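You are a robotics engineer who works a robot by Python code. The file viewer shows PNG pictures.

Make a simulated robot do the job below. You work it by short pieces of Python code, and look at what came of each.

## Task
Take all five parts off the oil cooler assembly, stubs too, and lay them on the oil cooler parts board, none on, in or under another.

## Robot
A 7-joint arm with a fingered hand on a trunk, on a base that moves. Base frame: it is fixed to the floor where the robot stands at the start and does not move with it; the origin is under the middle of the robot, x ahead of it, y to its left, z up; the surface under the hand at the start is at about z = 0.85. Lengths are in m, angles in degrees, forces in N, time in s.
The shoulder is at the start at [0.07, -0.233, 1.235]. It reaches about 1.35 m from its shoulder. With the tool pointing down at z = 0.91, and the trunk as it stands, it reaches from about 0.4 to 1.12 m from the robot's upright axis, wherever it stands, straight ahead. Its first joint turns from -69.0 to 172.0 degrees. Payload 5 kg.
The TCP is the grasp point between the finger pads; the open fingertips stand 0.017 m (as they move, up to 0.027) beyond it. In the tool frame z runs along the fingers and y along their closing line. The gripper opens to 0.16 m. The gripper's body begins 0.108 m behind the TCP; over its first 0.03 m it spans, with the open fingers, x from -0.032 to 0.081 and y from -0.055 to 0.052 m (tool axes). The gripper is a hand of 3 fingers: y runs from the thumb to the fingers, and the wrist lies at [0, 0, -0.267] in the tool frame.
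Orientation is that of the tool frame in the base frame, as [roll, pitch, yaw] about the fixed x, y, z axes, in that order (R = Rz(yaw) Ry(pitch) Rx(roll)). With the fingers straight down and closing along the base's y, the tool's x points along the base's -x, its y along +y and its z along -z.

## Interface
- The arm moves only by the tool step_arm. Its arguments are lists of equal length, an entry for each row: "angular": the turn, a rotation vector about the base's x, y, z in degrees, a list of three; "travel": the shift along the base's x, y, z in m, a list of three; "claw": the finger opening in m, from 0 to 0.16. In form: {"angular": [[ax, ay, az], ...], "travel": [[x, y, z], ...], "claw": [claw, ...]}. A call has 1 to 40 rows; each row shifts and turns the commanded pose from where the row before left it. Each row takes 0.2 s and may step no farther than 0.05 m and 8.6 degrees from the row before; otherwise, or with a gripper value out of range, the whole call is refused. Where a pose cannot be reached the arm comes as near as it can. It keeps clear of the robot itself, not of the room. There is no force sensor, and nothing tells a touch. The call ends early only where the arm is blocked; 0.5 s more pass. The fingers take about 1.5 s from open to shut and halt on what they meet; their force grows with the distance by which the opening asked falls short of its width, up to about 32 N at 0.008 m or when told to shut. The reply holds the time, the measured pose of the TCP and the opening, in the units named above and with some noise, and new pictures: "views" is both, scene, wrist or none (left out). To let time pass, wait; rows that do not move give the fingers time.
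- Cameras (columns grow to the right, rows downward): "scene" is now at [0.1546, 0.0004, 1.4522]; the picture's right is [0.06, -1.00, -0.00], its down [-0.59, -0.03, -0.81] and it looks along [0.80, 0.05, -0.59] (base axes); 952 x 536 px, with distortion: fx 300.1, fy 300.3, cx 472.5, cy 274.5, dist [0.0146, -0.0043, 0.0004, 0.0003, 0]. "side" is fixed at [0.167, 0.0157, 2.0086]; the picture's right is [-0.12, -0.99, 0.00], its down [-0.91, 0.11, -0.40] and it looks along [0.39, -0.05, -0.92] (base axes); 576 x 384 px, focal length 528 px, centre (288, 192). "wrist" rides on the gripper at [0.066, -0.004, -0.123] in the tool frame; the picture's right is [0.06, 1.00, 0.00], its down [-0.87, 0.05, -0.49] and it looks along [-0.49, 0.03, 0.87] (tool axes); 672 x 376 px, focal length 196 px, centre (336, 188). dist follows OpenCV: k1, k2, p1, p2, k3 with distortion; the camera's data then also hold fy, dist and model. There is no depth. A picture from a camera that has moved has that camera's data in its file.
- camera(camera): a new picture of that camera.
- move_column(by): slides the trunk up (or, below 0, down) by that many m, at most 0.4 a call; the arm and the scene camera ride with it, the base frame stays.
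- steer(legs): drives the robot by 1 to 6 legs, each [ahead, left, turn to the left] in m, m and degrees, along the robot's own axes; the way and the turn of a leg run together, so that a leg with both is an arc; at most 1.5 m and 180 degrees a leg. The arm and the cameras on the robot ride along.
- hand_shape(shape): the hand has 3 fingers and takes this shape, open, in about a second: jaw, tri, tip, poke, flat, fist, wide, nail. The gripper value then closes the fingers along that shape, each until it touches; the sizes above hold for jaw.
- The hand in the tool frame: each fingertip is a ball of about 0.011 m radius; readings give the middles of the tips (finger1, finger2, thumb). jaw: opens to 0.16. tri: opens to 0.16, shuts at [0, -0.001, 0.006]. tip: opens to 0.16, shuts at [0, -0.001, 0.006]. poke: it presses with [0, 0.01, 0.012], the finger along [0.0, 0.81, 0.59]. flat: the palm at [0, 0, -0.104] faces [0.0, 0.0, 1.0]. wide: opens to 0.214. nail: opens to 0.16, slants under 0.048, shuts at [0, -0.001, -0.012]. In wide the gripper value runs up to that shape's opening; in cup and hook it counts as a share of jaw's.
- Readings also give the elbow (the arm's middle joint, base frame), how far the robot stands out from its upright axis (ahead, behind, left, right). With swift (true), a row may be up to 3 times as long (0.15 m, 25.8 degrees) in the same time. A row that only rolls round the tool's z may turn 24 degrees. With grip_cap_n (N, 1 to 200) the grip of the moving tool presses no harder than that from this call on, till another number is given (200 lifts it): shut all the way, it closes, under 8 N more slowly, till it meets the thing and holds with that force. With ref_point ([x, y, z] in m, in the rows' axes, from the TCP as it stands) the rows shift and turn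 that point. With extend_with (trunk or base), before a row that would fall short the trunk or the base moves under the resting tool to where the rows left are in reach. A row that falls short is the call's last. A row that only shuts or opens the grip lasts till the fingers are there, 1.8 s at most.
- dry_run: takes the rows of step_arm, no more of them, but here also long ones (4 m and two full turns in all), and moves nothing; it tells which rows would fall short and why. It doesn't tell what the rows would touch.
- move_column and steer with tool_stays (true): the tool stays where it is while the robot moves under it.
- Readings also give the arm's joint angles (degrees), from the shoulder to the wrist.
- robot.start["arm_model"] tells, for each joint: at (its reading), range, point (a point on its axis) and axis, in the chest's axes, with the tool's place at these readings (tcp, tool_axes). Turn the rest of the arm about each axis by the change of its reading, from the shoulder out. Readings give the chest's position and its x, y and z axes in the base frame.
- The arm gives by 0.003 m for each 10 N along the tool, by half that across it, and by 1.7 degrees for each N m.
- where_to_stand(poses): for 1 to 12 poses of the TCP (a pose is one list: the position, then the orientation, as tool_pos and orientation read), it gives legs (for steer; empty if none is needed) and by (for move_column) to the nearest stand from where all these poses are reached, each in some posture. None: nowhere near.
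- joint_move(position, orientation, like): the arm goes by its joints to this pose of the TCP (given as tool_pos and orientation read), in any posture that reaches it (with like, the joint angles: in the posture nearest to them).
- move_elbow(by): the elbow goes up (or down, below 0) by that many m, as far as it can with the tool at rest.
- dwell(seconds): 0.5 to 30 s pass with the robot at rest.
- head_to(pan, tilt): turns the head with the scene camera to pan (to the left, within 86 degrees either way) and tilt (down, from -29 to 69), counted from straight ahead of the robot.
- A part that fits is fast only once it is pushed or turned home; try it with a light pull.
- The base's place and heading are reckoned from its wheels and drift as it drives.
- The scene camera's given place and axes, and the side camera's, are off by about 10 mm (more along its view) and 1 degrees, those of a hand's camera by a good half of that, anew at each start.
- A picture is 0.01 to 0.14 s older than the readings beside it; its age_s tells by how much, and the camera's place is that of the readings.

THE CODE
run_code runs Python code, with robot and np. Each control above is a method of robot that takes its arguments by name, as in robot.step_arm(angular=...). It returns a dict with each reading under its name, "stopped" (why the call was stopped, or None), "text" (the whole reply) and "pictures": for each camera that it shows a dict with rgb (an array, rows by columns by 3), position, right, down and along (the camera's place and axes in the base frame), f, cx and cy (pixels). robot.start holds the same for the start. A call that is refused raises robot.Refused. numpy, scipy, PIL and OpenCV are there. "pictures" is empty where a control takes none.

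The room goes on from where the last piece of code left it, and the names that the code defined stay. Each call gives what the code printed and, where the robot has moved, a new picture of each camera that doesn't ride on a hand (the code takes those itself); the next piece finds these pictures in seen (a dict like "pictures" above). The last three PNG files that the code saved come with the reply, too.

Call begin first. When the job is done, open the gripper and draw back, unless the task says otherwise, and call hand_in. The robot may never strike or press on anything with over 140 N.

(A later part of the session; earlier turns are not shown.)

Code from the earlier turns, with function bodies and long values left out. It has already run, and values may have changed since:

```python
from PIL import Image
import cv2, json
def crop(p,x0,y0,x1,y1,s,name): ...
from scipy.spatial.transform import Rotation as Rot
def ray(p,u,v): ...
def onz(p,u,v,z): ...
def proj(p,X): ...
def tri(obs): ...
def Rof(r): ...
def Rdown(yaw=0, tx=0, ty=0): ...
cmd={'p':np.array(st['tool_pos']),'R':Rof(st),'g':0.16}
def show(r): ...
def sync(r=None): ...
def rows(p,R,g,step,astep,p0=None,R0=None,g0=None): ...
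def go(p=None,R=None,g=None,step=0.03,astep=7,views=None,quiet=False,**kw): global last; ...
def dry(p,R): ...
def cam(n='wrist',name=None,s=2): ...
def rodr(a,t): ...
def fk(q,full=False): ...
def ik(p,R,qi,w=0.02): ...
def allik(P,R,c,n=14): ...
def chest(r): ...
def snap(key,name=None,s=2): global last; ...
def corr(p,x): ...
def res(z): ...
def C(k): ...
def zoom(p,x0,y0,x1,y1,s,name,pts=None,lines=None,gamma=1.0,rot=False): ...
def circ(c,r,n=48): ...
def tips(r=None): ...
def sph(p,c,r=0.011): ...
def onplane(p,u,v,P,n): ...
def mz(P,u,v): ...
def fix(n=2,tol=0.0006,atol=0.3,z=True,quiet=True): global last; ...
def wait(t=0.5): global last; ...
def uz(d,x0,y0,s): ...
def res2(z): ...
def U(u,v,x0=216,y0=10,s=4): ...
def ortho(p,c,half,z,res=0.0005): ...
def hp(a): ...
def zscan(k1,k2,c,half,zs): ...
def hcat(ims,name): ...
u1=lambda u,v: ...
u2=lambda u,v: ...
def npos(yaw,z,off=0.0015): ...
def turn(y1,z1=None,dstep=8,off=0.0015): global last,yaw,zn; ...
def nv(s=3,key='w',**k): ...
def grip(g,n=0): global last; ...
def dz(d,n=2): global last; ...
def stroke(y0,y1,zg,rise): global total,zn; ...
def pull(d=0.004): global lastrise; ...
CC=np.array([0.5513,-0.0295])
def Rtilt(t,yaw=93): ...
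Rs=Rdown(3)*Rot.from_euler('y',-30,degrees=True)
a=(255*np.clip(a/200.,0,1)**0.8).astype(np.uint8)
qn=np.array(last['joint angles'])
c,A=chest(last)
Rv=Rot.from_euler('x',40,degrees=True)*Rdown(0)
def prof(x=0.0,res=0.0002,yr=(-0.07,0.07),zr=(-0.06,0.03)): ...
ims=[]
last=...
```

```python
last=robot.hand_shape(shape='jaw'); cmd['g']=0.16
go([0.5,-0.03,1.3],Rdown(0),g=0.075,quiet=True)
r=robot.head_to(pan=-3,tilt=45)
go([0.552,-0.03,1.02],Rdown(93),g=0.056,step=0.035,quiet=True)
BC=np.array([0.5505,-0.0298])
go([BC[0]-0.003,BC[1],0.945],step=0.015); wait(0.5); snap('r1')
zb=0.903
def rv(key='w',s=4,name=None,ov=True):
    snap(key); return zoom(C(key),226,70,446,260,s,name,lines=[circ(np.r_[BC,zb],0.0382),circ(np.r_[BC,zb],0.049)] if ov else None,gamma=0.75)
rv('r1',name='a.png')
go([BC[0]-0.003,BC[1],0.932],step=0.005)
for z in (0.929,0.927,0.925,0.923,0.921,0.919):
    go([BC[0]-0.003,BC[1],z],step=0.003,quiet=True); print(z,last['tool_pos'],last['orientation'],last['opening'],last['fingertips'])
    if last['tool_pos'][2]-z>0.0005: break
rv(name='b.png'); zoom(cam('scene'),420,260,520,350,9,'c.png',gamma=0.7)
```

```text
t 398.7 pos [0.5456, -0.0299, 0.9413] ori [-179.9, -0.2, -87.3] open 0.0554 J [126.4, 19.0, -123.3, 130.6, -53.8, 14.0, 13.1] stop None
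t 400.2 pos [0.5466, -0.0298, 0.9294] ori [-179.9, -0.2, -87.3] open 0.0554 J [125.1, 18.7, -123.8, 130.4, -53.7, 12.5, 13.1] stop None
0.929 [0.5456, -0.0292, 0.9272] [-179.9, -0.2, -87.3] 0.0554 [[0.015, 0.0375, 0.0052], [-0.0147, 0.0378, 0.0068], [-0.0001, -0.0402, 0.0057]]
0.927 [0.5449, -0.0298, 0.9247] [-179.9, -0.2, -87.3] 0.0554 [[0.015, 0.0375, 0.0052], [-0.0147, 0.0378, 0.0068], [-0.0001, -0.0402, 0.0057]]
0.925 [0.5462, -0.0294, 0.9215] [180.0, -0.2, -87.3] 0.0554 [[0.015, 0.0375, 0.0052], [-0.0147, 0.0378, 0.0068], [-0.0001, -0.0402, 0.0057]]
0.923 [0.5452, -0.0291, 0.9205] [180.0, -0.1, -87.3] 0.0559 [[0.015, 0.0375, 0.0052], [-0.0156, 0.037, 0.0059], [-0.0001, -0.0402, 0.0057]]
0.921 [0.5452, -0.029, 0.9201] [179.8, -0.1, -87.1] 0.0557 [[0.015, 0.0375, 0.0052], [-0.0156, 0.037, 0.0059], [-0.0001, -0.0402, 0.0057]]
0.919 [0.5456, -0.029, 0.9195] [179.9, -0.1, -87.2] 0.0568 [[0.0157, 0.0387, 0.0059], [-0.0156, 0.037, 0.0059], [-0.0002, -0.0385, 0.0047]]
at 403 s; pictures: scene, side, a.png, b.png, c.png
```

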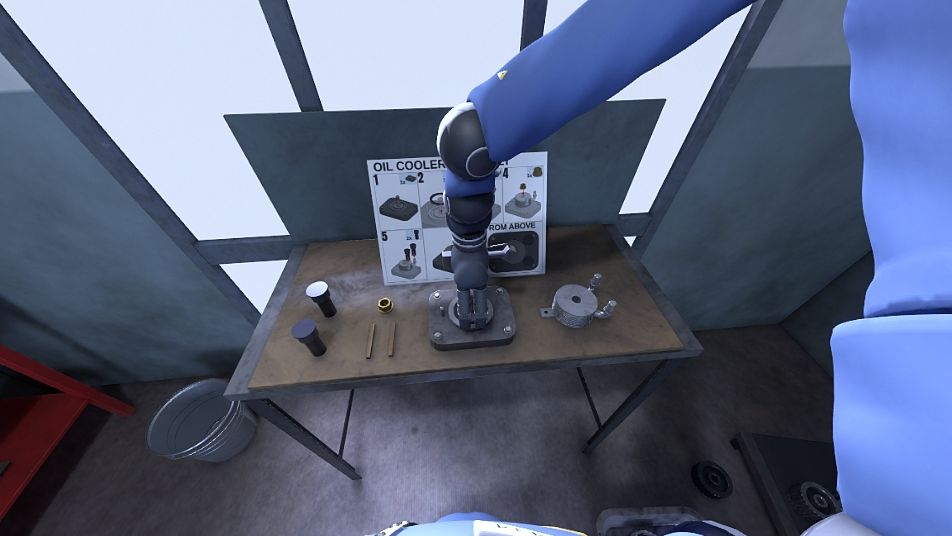

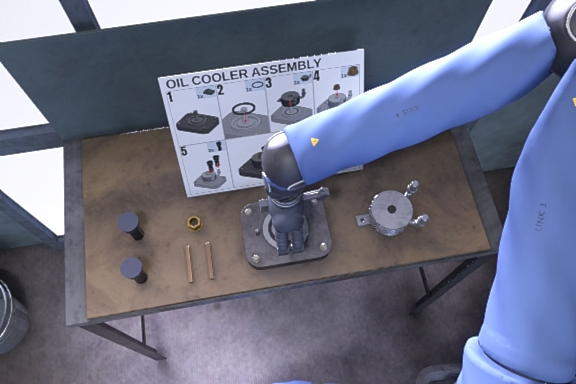

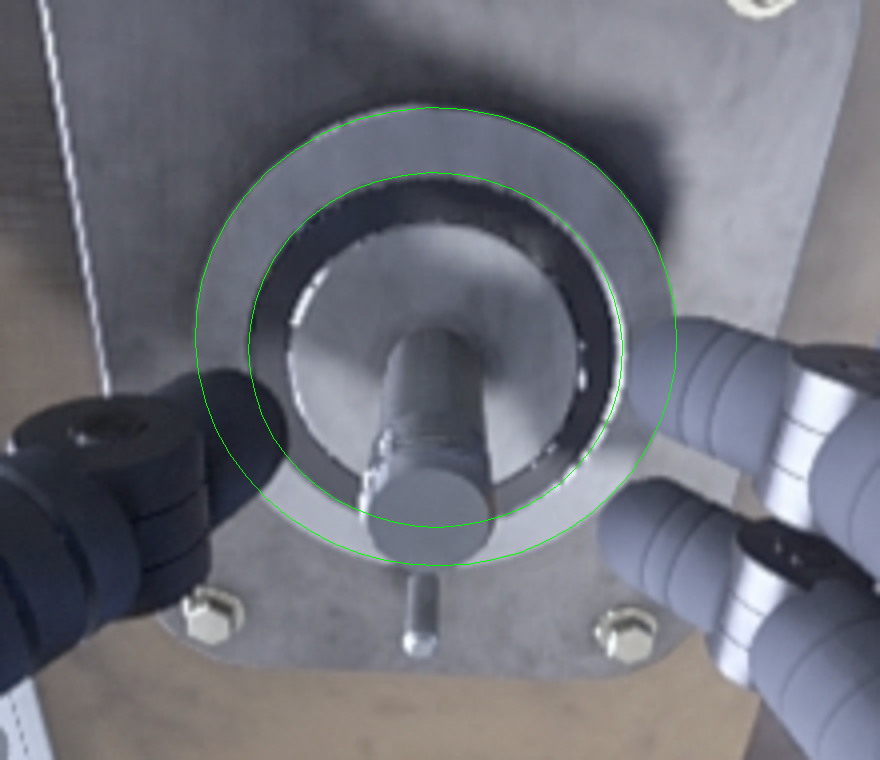

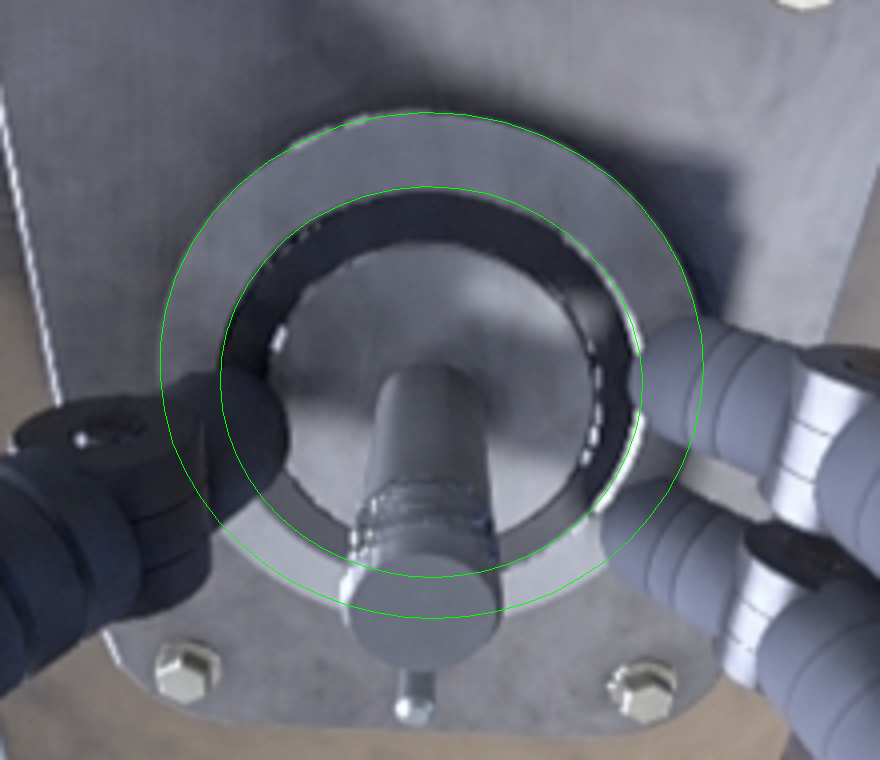

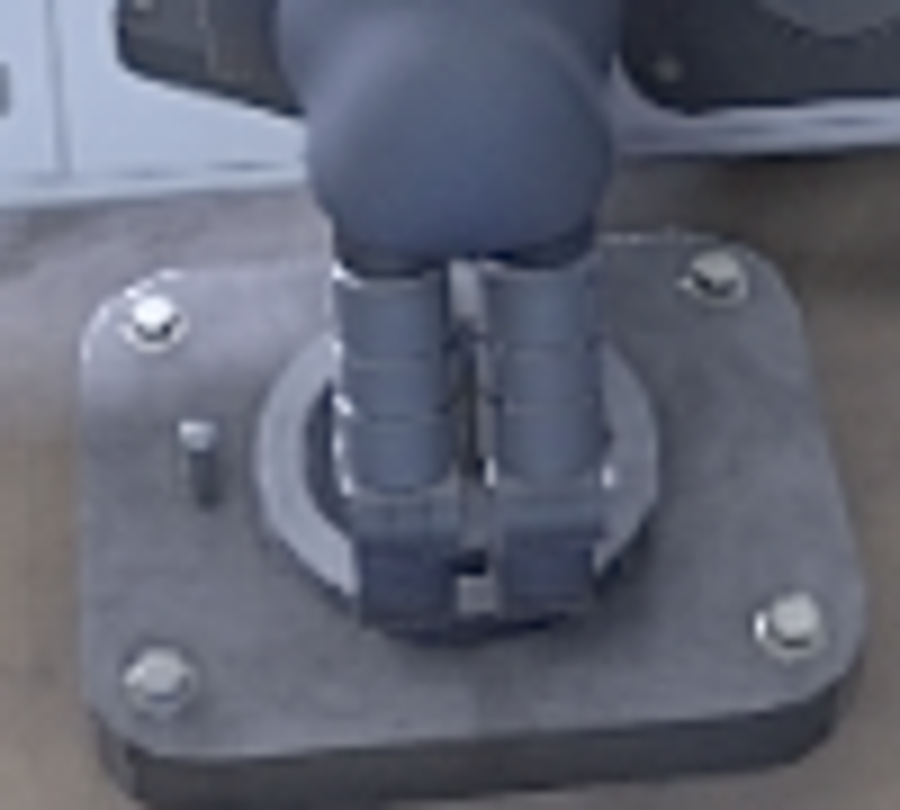

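```python
go([BC[0]-0.002,BC[1],0.926],quiet=True); go([BC[0]-0.002,BC[1],0.9205],step=0.003)
def gstep(g,cap=None,n=3):
    global last
    cmd['g']=g; kw={} if cap is None else dict(grip_cap_n=cap)
    last=robot.step_arm(angular=[[0,0,0]]*n,travel=[[0,0,0]]*n,claw=[float(g)]*n,**kw)
    print(g,last['opening'],last['tool_pos'],last['fingertips'])
ims=[]
for g in (0.052,0.048,0.044,0.040,0.036,0.032):
    gstep(g,15); ims.append(rv(s=2,ov=False))
def grid(ims,nc,name):
    w,h=ims[0].size; nr=-(-len(ims)//nc); im=Image.new('RGB',(w*nc,h*nr))
    for i,a in enumerate(ims): im.paste(a,((i%nc)*w,(i//nc)*h))
    im.save(name)
grid(ims,3,'a.png')
```

```text
t 408.9 pos [0.5462, -0.0295, 0.9208] ori [-179.9, 0.1, -87.3] open 0.0556 J [124.4, 18.4, -124.3, 130.2, -53.3, 11.6, 12.9] stop None
0.052 0.0543 [0.5475, -0.0286, 0.9201] [[0.0147, 0.0372, 0.0058], [-0.0153, 0.0372, 0.0058], [0.0001, -0.0387, 0.0047]]
0.048 0.0513 [0.5467, -0.029, 0.9212] [[0.0144, 0.0366, 0.0069], [-0.0145, 0.0371, 0.0069], [0.0003, -0.0381, 0.0053]]
0.044 0.0512 [0.5471, -0.0288, 0.9211] [[0.0143, 0.0369, 0.0057], [-0.0142, 0.0356, 0.0063], [0.0003, -0.0381, 0.0053]]
0.04 0.0509 [0.5469, -0.0289, 0.9213] [[0.0149, 0.0362, 0.0074], [-0.0149, 0.0362, 0.0074], [0.0003, -0.0381, 0.0053]]
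0.036 0.0519 [0.5466, -0.0288, 0.921] [[0.0148, 0.0357, 0.0058], [-0.015, 0.0366, 0.0052], [0.0003, -0.0381, 0.0053]]
0.032 0.0528 [0.5467, -0.0288, 0.9209] [[0.0146, 0.0358, 0.0066], [-0.015, 0.0366, 0.0052], [0.0003, -0.0381, 0.0053]]
at 436 s; pictures: scene, side, a.png
```

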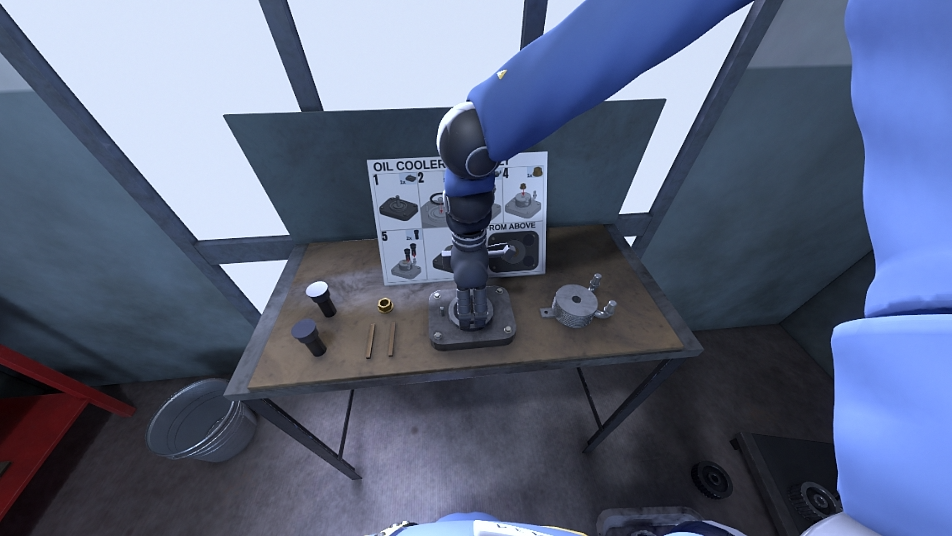

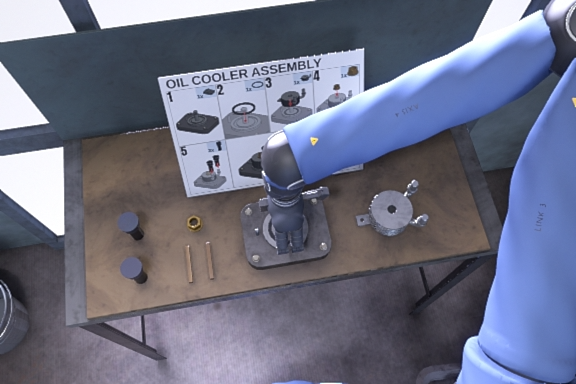

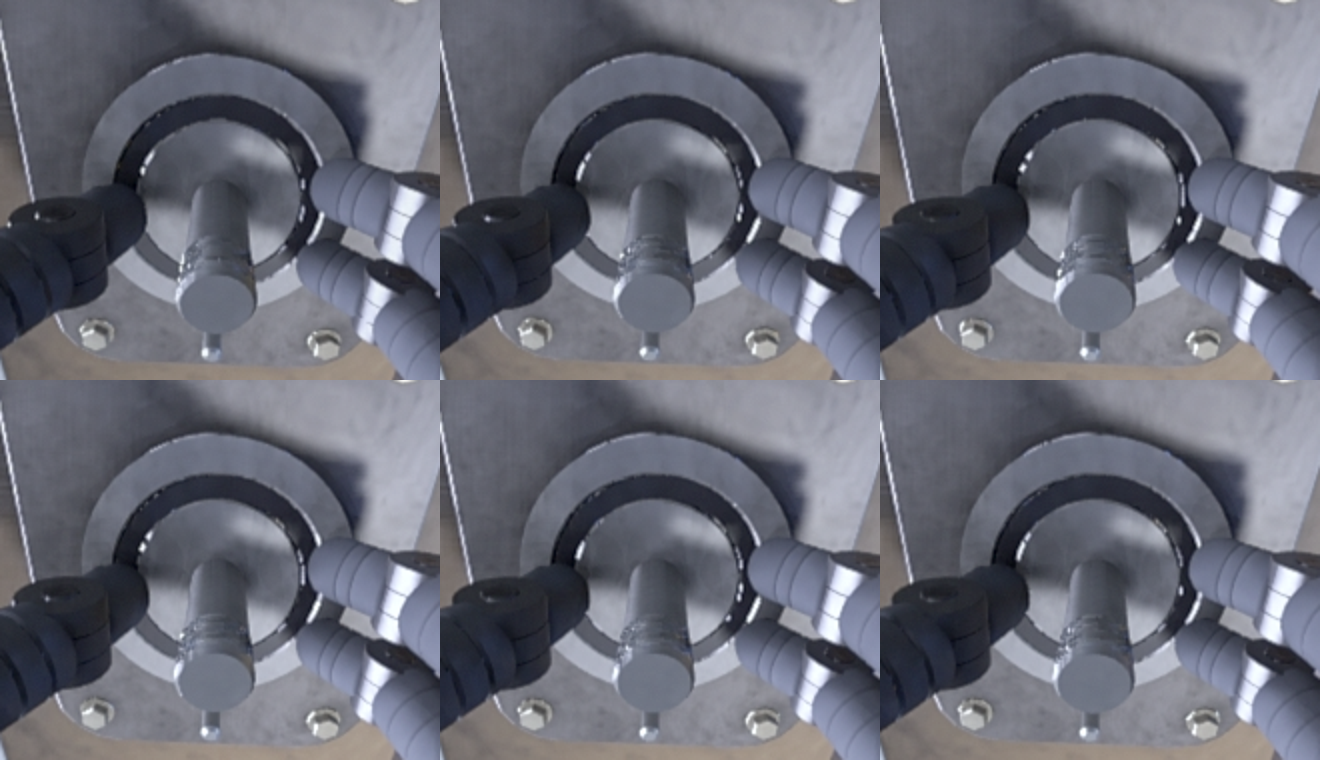

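```python
ims=[]
for i in range(6):
    dz(0.001,1); wait(0.5); print(round(cmd['p'][2],4),last['opening'],last['tool_pos'],last['fingertips']); ims.append(rv(s=2,ov=False))
grid(ims,3,'a.png')
```

```text
0.9215 0.0512 [0.5468, -0.0289, 0.9213] [[0.0152, 0.037, 0.0076], [-0.0148, 0.0363, 0.0068], [0.0003, -0.0381, 0.0053]]
0.9225 0.0524 [0.5468, -0.0291, 0.9209] [[0.0149, 0.0356, 0.0057], [-0.0157, 0.0359, 0.0061], [0.0003, -0.0381, 0.0053]]
0.9235 0.0524 [0.5472, -0.0289, 0.9211] [[0.0157, 0.0374, 0.0059], [-0.0157, 0.0359, 0.0061], [0.0003, -0.0381, 0.0053]]
0.9245 0.0526 [0.5482, -0.0282, 0.9201] [[0.0157, 0.0374, 0.0059], [-0.015, 0.0371, 0.0064], [0.0003, -0.0381, 0.0053]]
0.9255 0.0525 [0.5468, -0.0277, 0.9212] [[0.0157, 0.0374, 0.0059], [-0.015, 0.0371, 0.0064], [0.0003, -0.0381, 0.0053]]
0.9265 0.0525 [0.5468, -0.0276, 0.9212] [[0.0157, 0.0374, 0.0059], [-0.015, 0.0371, 0.0064], [0.0003, -0.0381, 0.0053]]
at 442 s; pictures: scene, side, a.png
```

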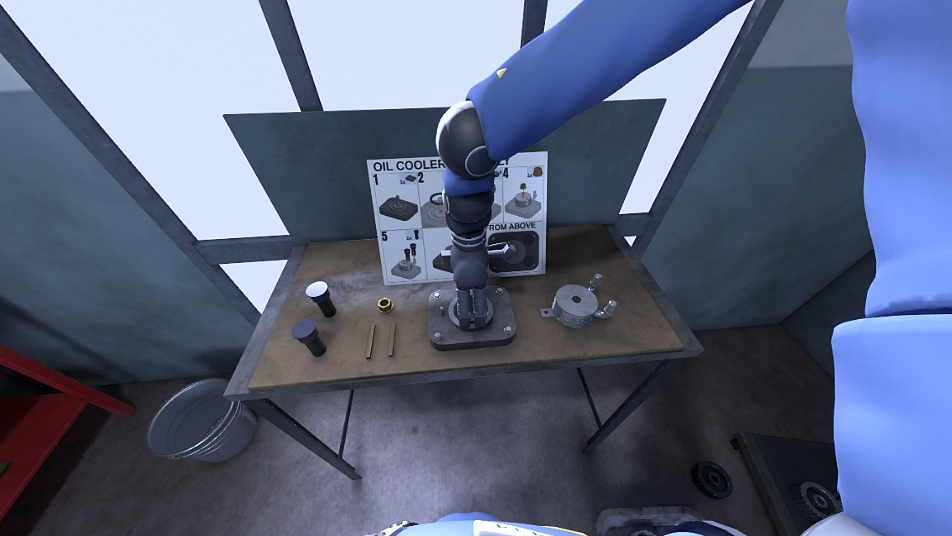

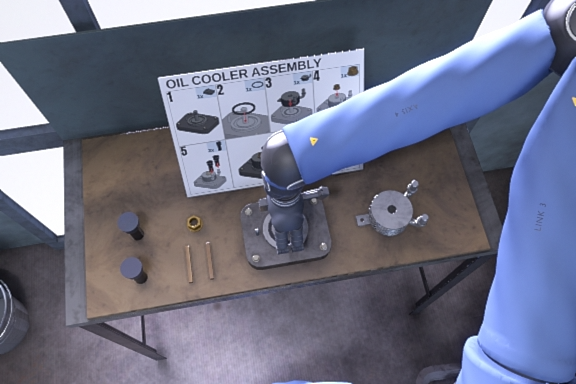

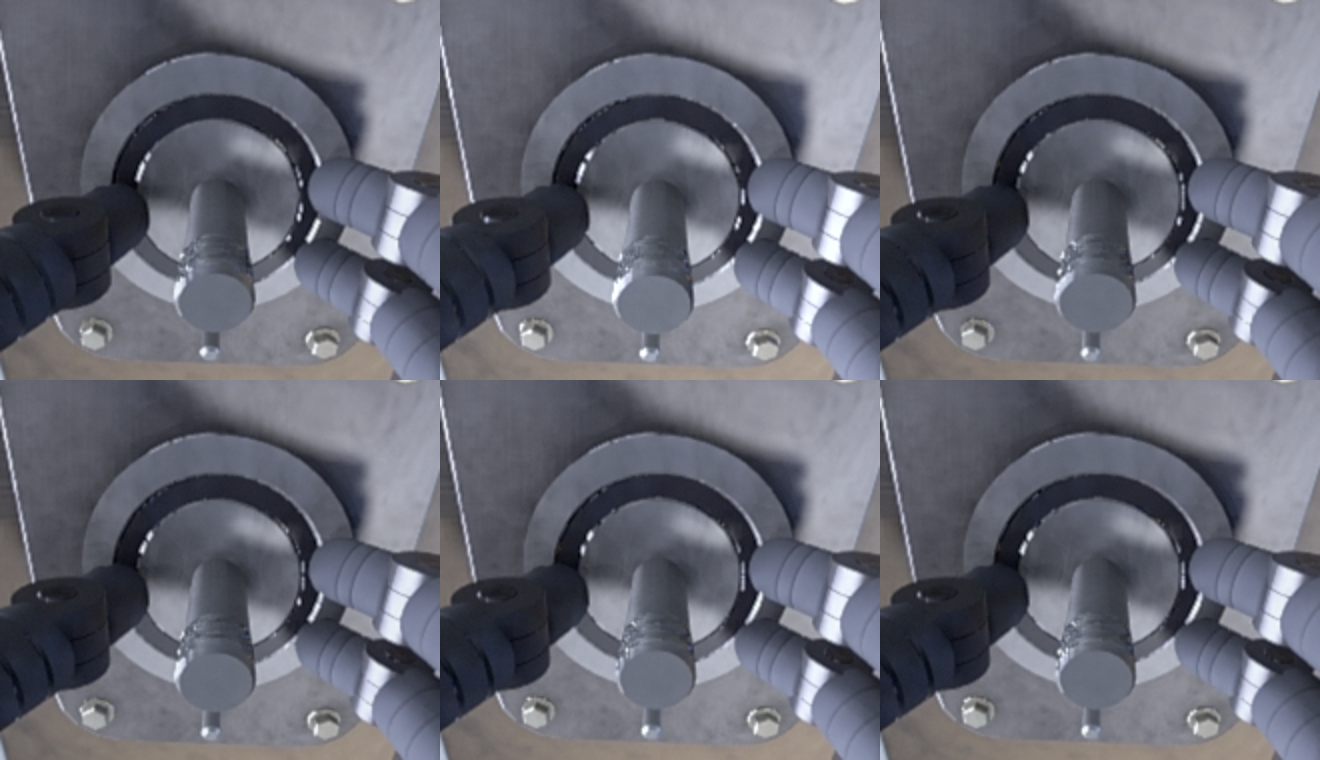

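```python
ims=[]
for i in range(6):
    dz(0.001,1); wait(0.5); print(round(cmd['p'][2],4),last['opening'],last['tool_pos'],last['fingertips']); ims.append(rv(s=2,ov=False))
    if last['tool_pos'][2]>0.925: break
grid(ims,3,'a.png'); rv(s=5,ov=False,name='b.png')
```

```text
0.9275 0.0525 [0.5476, -0.0287, 0.9234] [[0.0157, 0.0374, 0.0059], [-0.015, 0.0371, 0.0064], [0.0003, -0.0381, 0.0053]]
0.9285 0.0525 [0.5463, -0.029, 0.9239] [[0.0157, 0.0374, 0.0059], [-0.015, 0.0371, 0.0064], [0.0003, -0.0381, 0.0053]]
0.9295 0.0525 [0.5469, -0.029, 0.9254] [[0.0157, 0.0374, 0.0059], [-0.015, 0.0371, 0.0064], [0.0003, -0.0381, 0.0053]]
at 447 s; pictures: scene, side, a.png, b.png
```

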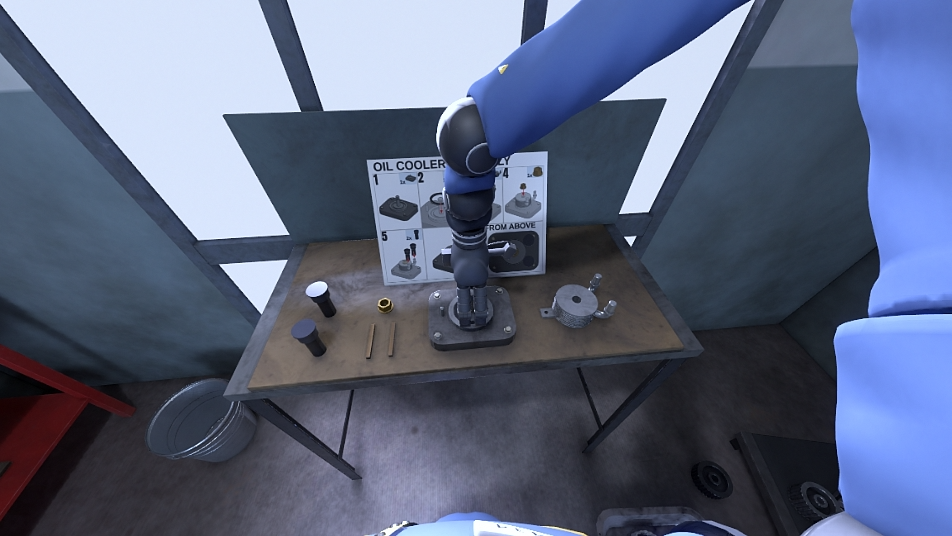

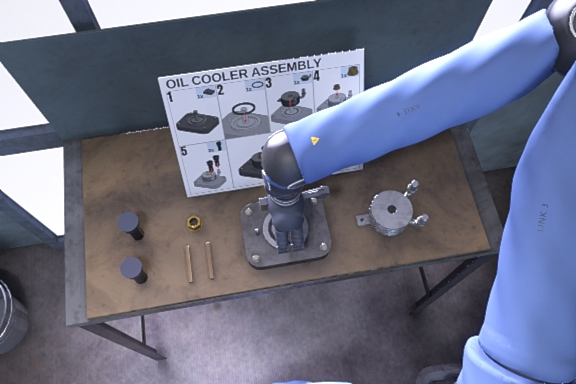

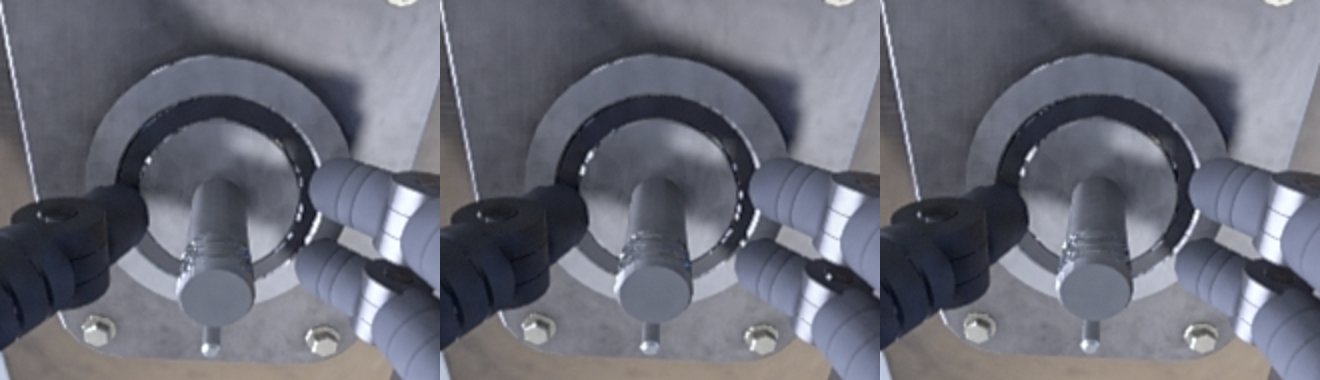

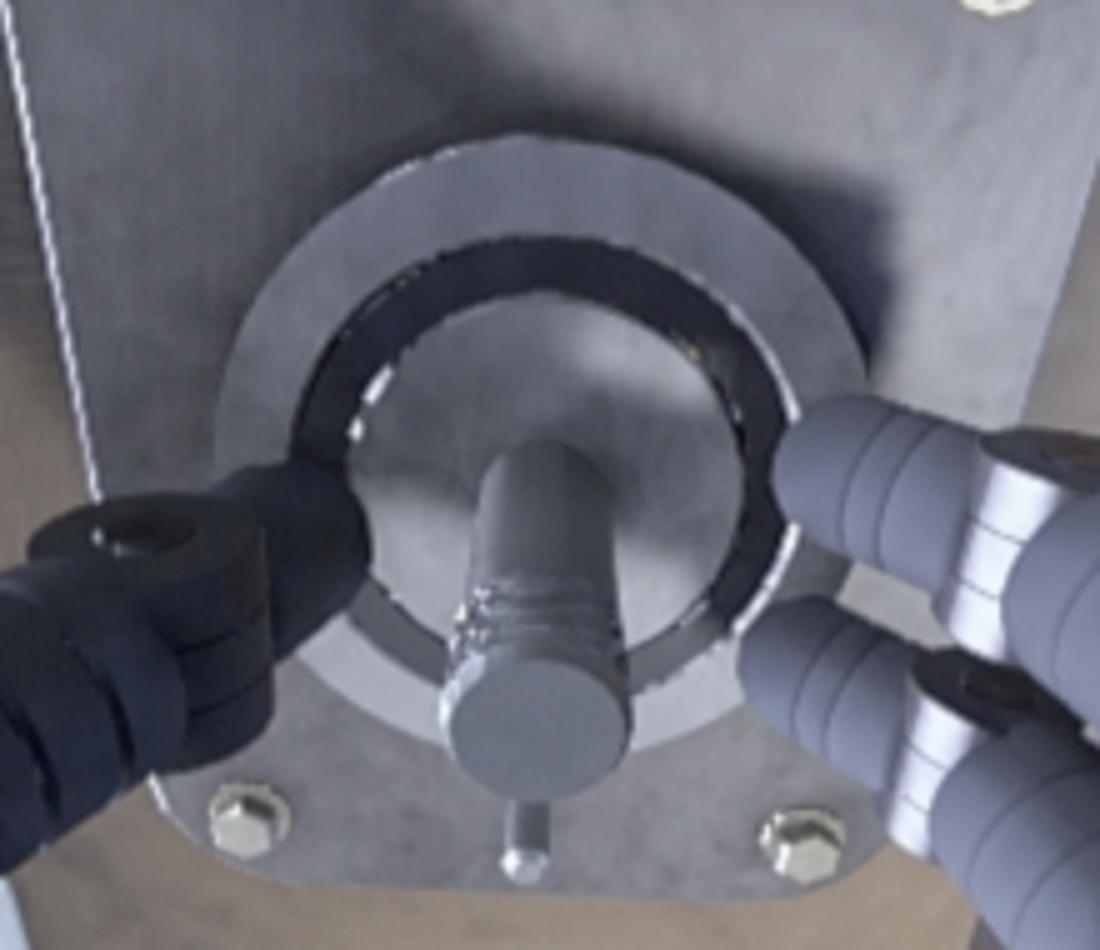

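```python
dz(0.005,3); wait(0.5); show(last); i1=rv(s=3,ov=False)
dz(0.010,3); wait(1.0); show(last); i2=rv(s=3,ov=False); hcat([i1,i2],'a.png'); print(last['text'])
```

```text
t 450.2 pos [0.5466, -0.0283, 0.9313] ori [180.0, -0.2, -87.2] open 0.0525 J [125.2, 18.7, -123.6, 130.3, -53.8, 12.8, 13.0] stop None
t 452.3 pos [0.5474, -0.0295, 0.9409] ori [180.0, -0.2, -87.2] open 0.0525 J [126.0, 19.1, -123.1, 130.4, -54.2, 13.9, 13.0] stop None
clock: 452.3
tool_pos: [0.5474, -0.0295, 0.9409]
orientation: [180.0, -0.2, -87.2]
opening: 0.0525
shape: jaw
fingertips: [[0.0157, 0.0374, 0.0059], [-0.015, 0.0371, 0.0064], [0.0003, -0.0381, 0.0053]]
joint angles: [126.0, 19.1, -123.1, 130.4, -54.2, 13.9, 13.0]
elbow: [0.5207, -0.389, 1.5366]
trunk travel left (down, up): [-0.625, 0.315]
robot x, y, heading: [0.0008, 0.0002, -0.1]
stands out: [0.634, 0.28, 0.28, 0.486]
chest position: [0.005, -0.0031, 1.2326]
chest axes: [[1.0, 0.0, -0.0041], [0.0, 1.0, 0.0026], [0.0041, -0.0026, 1.0]]
head pan, tilt: [-2.9, 45.0]
at 452 s; pictures: scene, side, a.png
```

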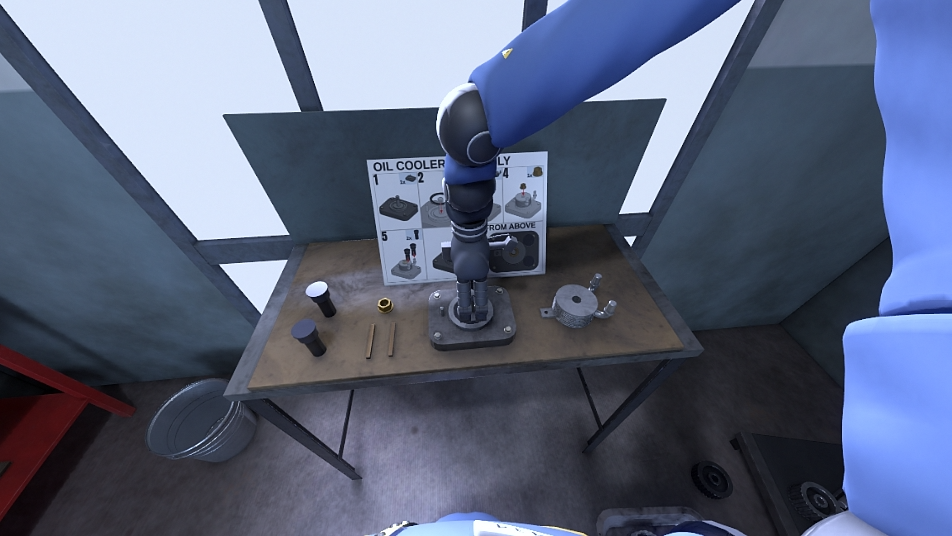

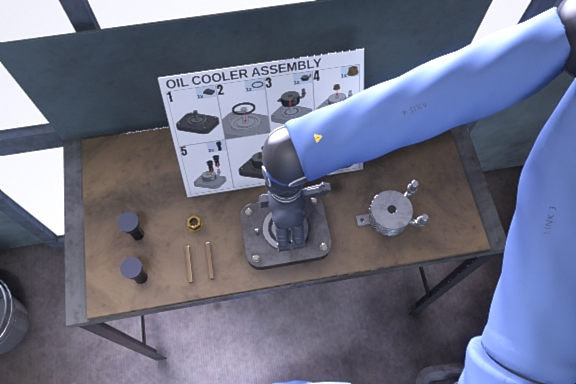

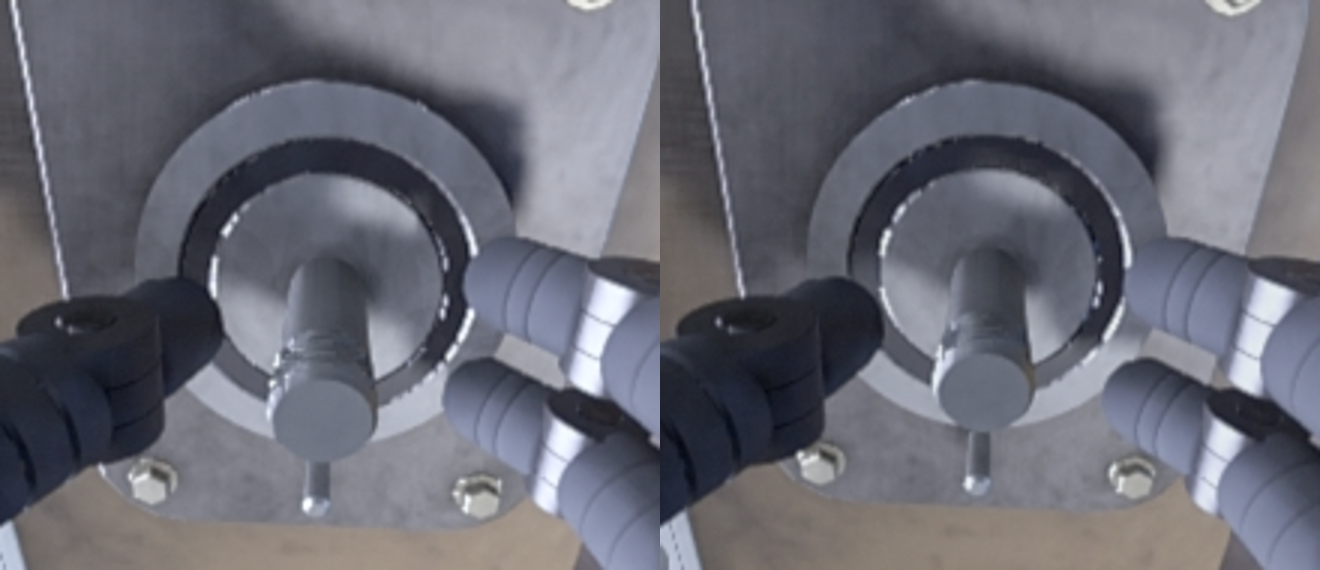

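```python
gstep(0.028,15,n=1)
gstep(0.06,15,n=1)
go([0.548,-0.03,1.02],step=0.02,quiet=True)
go([0.5,-0.03,1.3],Rdown(0),quiet=True)
r=robot.head_to(pan=0,tilt=0); print(r['pictures']['scene']['position'])
Rv=Rot.from_euler('x',30,degrees=True)*Rdown(0)
go([0.37,0.0,1.47],Rv)
dry([0.29,0.0,1.5],Rv)
```

```text
0.028 0.0261 [0.5473, -0.0295, 0.941] [[0.0149, 0.0226, 0.0064], [-0.0149, 0.0229, 0.006], [0.0004, -0.0255, 0.0055]]
0.06 0.0586 [0.5473, -0.0295, 0.941] [[0.016, 0.041, 0.0074], [-0.0147, 0.0393, 0.0061], [0.0003, -0.0417, 0.0054]]
[ 0.1597 -0.0043  1.5187]
t 465.3 pos [0.367, -0.0016, 1.465] ori [150.3, -0.4, -179.9] open 0.059 J [149.8, 44.5, -83.3, 124.8, -52.4, 58.6, 123.3] stop None
every row is in reach
fingertips at the last pose, as now bent (base frame): [[0.275, 0.04, 1.511], [0.305, 0.039, 1.51], [0.29, -0.033, 1.471]]
at 465 s; pictures: scene, side
```

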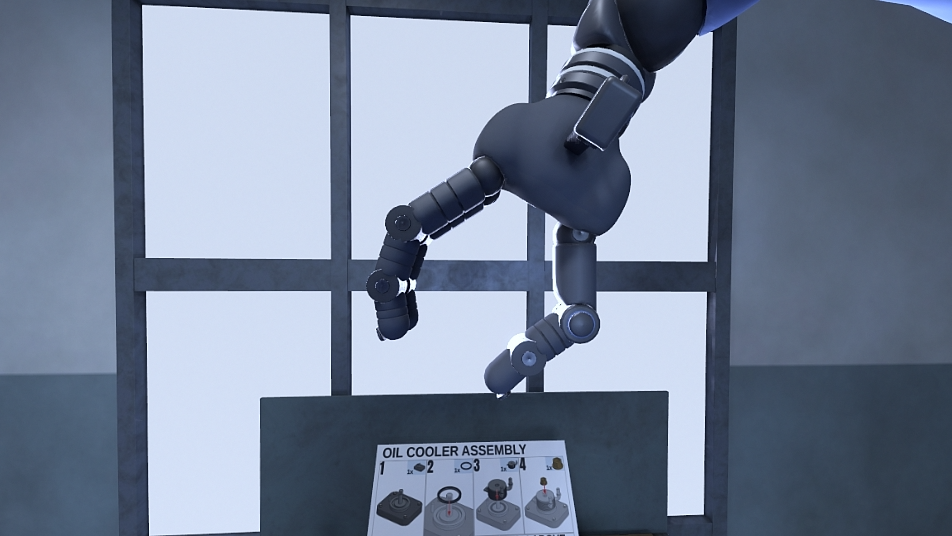

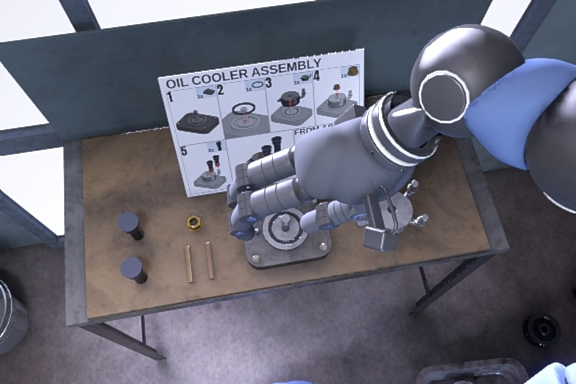

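```python
go([0.315,-0.005,1.49],Rv,step=0.02)
ims=[];FTS={}
for sh,gs in (('jaw',(0.056,0.042)),('nail',(0.07,0.064,0.06,0.056,0.052,0.048))):
    if last['shape']!=sh: last=robot.hand_shape(shape=sh)
    for g in gs:
        gstep(g,n=1); wait(0.5); FTS[sh,g]=last['fingertips']; a=prof(res=0.0002,yr=(-0.065,0.075),zr=(-0.035,0.025)); cv2.putText(a,f'{sh} {g}',(280,30),0,0.8,(255,0,0),2); ims.append(Image.fromarray(a))
grid(ims,2,'a.png')
```

```text
t 467.1 pos [0.3149, -0.0075, 1.4848] ori [150.3, -0.4, -179.9] open 0.059 J [151.5, 45.3, -78.4, 125.8, -51.0, 62.1, 129.7] stop None
0.056 0.0558 [0.3146, -0.0073, 1.4849] [[0.0159, 0.0379, 0.0062], [-0.0145, 0.0387, 0.0069], [0.0005, -0.0394, 0.0042]]
0.042 0.0404 [0.3146, -0.0073, 1.4849] [[0.015, 0.0312, 0.0068], [-0.0146, 0.0312, 0.0077], [0.0003, -0.0329, 0.0053]]
0.07 0.0701 [0.3146, -0.0073, 1.4848] [[0.0153, 0.0447, 0.0053], [-0.0145, 0.0451, 0.0046], [0.0001, -0.0472, 0.0045]]
0.064 0.066 [0.3146, -0.0073, 1.4849] [[0.0149, 0.0352, 0.0017], [-0.015, 0.0348, 0.0021], [0.0005, -0.0327, -0.0015]]
0.06 0.0616 [0.3146, -0.0073, 1.4849] [[0.0146, 0.0378, -0.0007], [-0.0152, 0.0376, -0.001], [-0.0003, -0.0387, -0.0028]]
0.056 0.056 [0.3146, -0.0073, 1.4849] [[0.0147, 0.0382, -0.0048], [-0.0155, 0.0371, -0.0069], [0.0005, -0.0395, -0.0066]]
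0.052 0.054 [0.3146, -0.0073, 1.4849] [[0.015, 0.0346, -0.009], [-0.0142, 0.0332, -0.0079], [0.0002, -0.035, -0.0088]]
0.048 0.0463 [0.3146, -0.0073, 1.4849] [[0.0148, 0.033, -0.0113], [-0.0147, 0.0327, -0.0116], [0.0, -0.0342, -0.0119]]
at 480 s; pictures: scene, side, a.png
```

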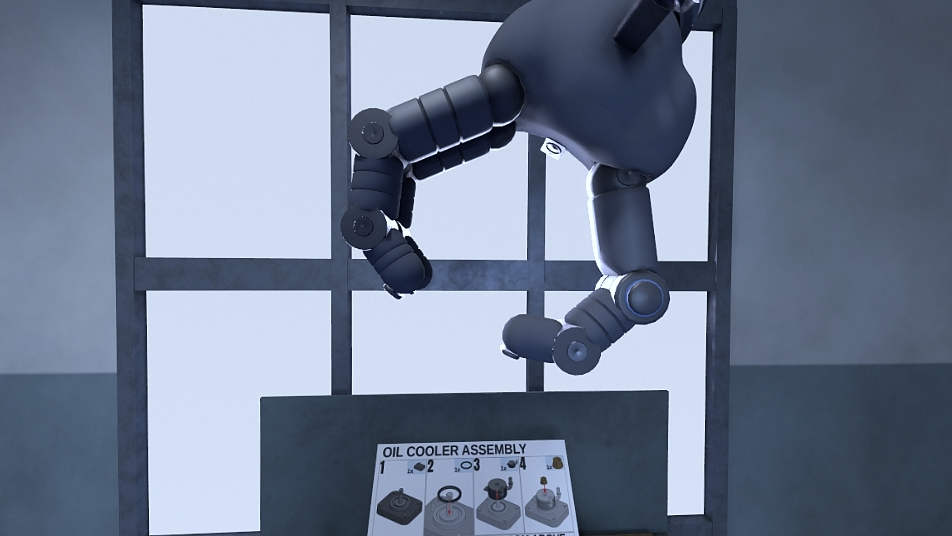

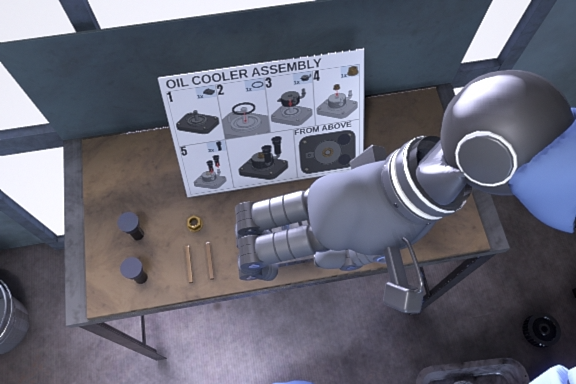

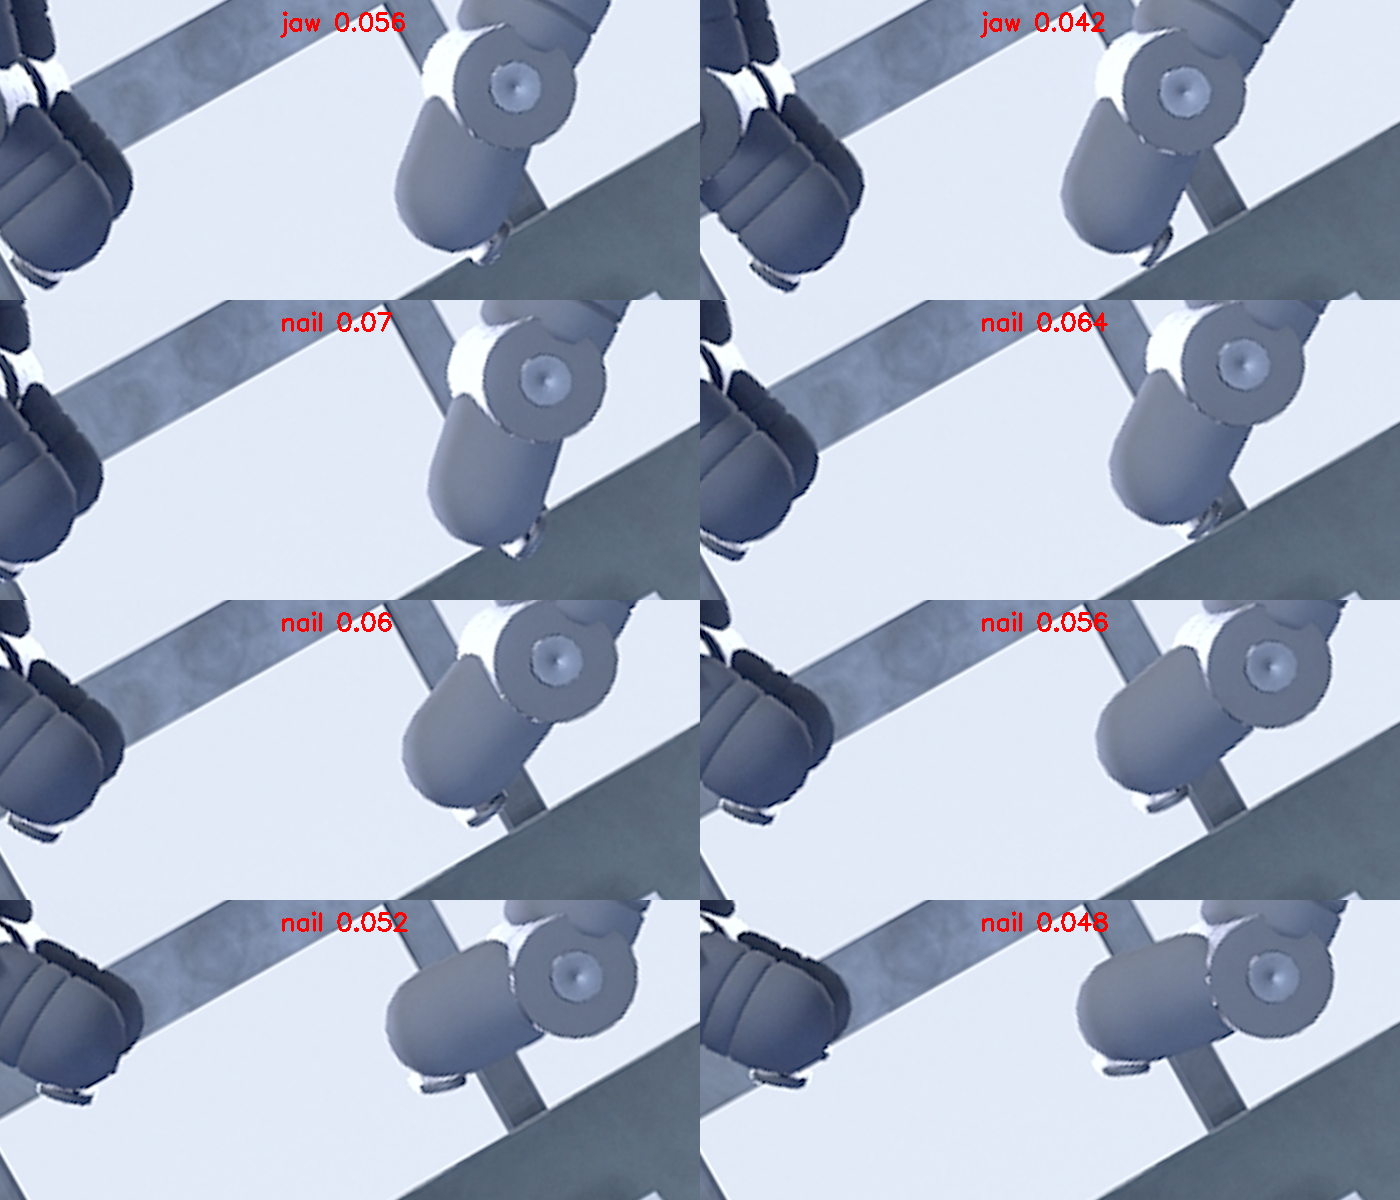

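```python
last=robot.hand_shape(shape='jaw'); gstep(0.044,n=1)
go([0.33,-0.005,1.56],Rv,step=0.02)
Rw=Rot.from_euler('y',35,degrees=True)*Rv
dry([0.29,-0.005,1.58],Rw)
go([0.29,-0.005,1.58],Rw,step=0.02)
r=robot.head_to(pan=0,tilt=-15); S=r['pictures']['scene']; print(S['position'])
uv=proj(S,np.array(last['tool_pos']))[0].astype(int); print(uv)
zoom(S,uv[0]-140,uv[1]-90,uv[0]+140,uv[1]+110,5,'a.png',gamma=0.6)
```

```text
0.044 0.0444 [0.3146, -0.0073, 1.4849] [[0.0151, 0.0313, 0.0055], [-0.0149, 0.0317, 0.0066], [-0.0004, -0.0335, 0.0048]]
t 485.4 pos [0.3292, -0.0049, 1.5571] ori [150.3, -0.3, -180.0] open 0.0446 J [155.1, 42.2, -80.6, 116.5, -57.8, 67.1, 121.3] stop None
every row is in reach
fingertips at the last pose, as now bent (base frame): [[0.284, 0.027, 1.594], [0.309, 0.027, 1.576], [0.278, -0.031, 1.559]]
t 486.9 pos [0.289, -0.0042, 1.5775] ori [150.4, -35.0, 179.7] open 0.0446 J [128.5, 39.7, -58.9, 113.7, -44.0, 78.4, 159.4] stop None
[ 0.1499 -0.0058  1.5447]
[468 282]
at 488 s; pictures: scene, side, a.png
```

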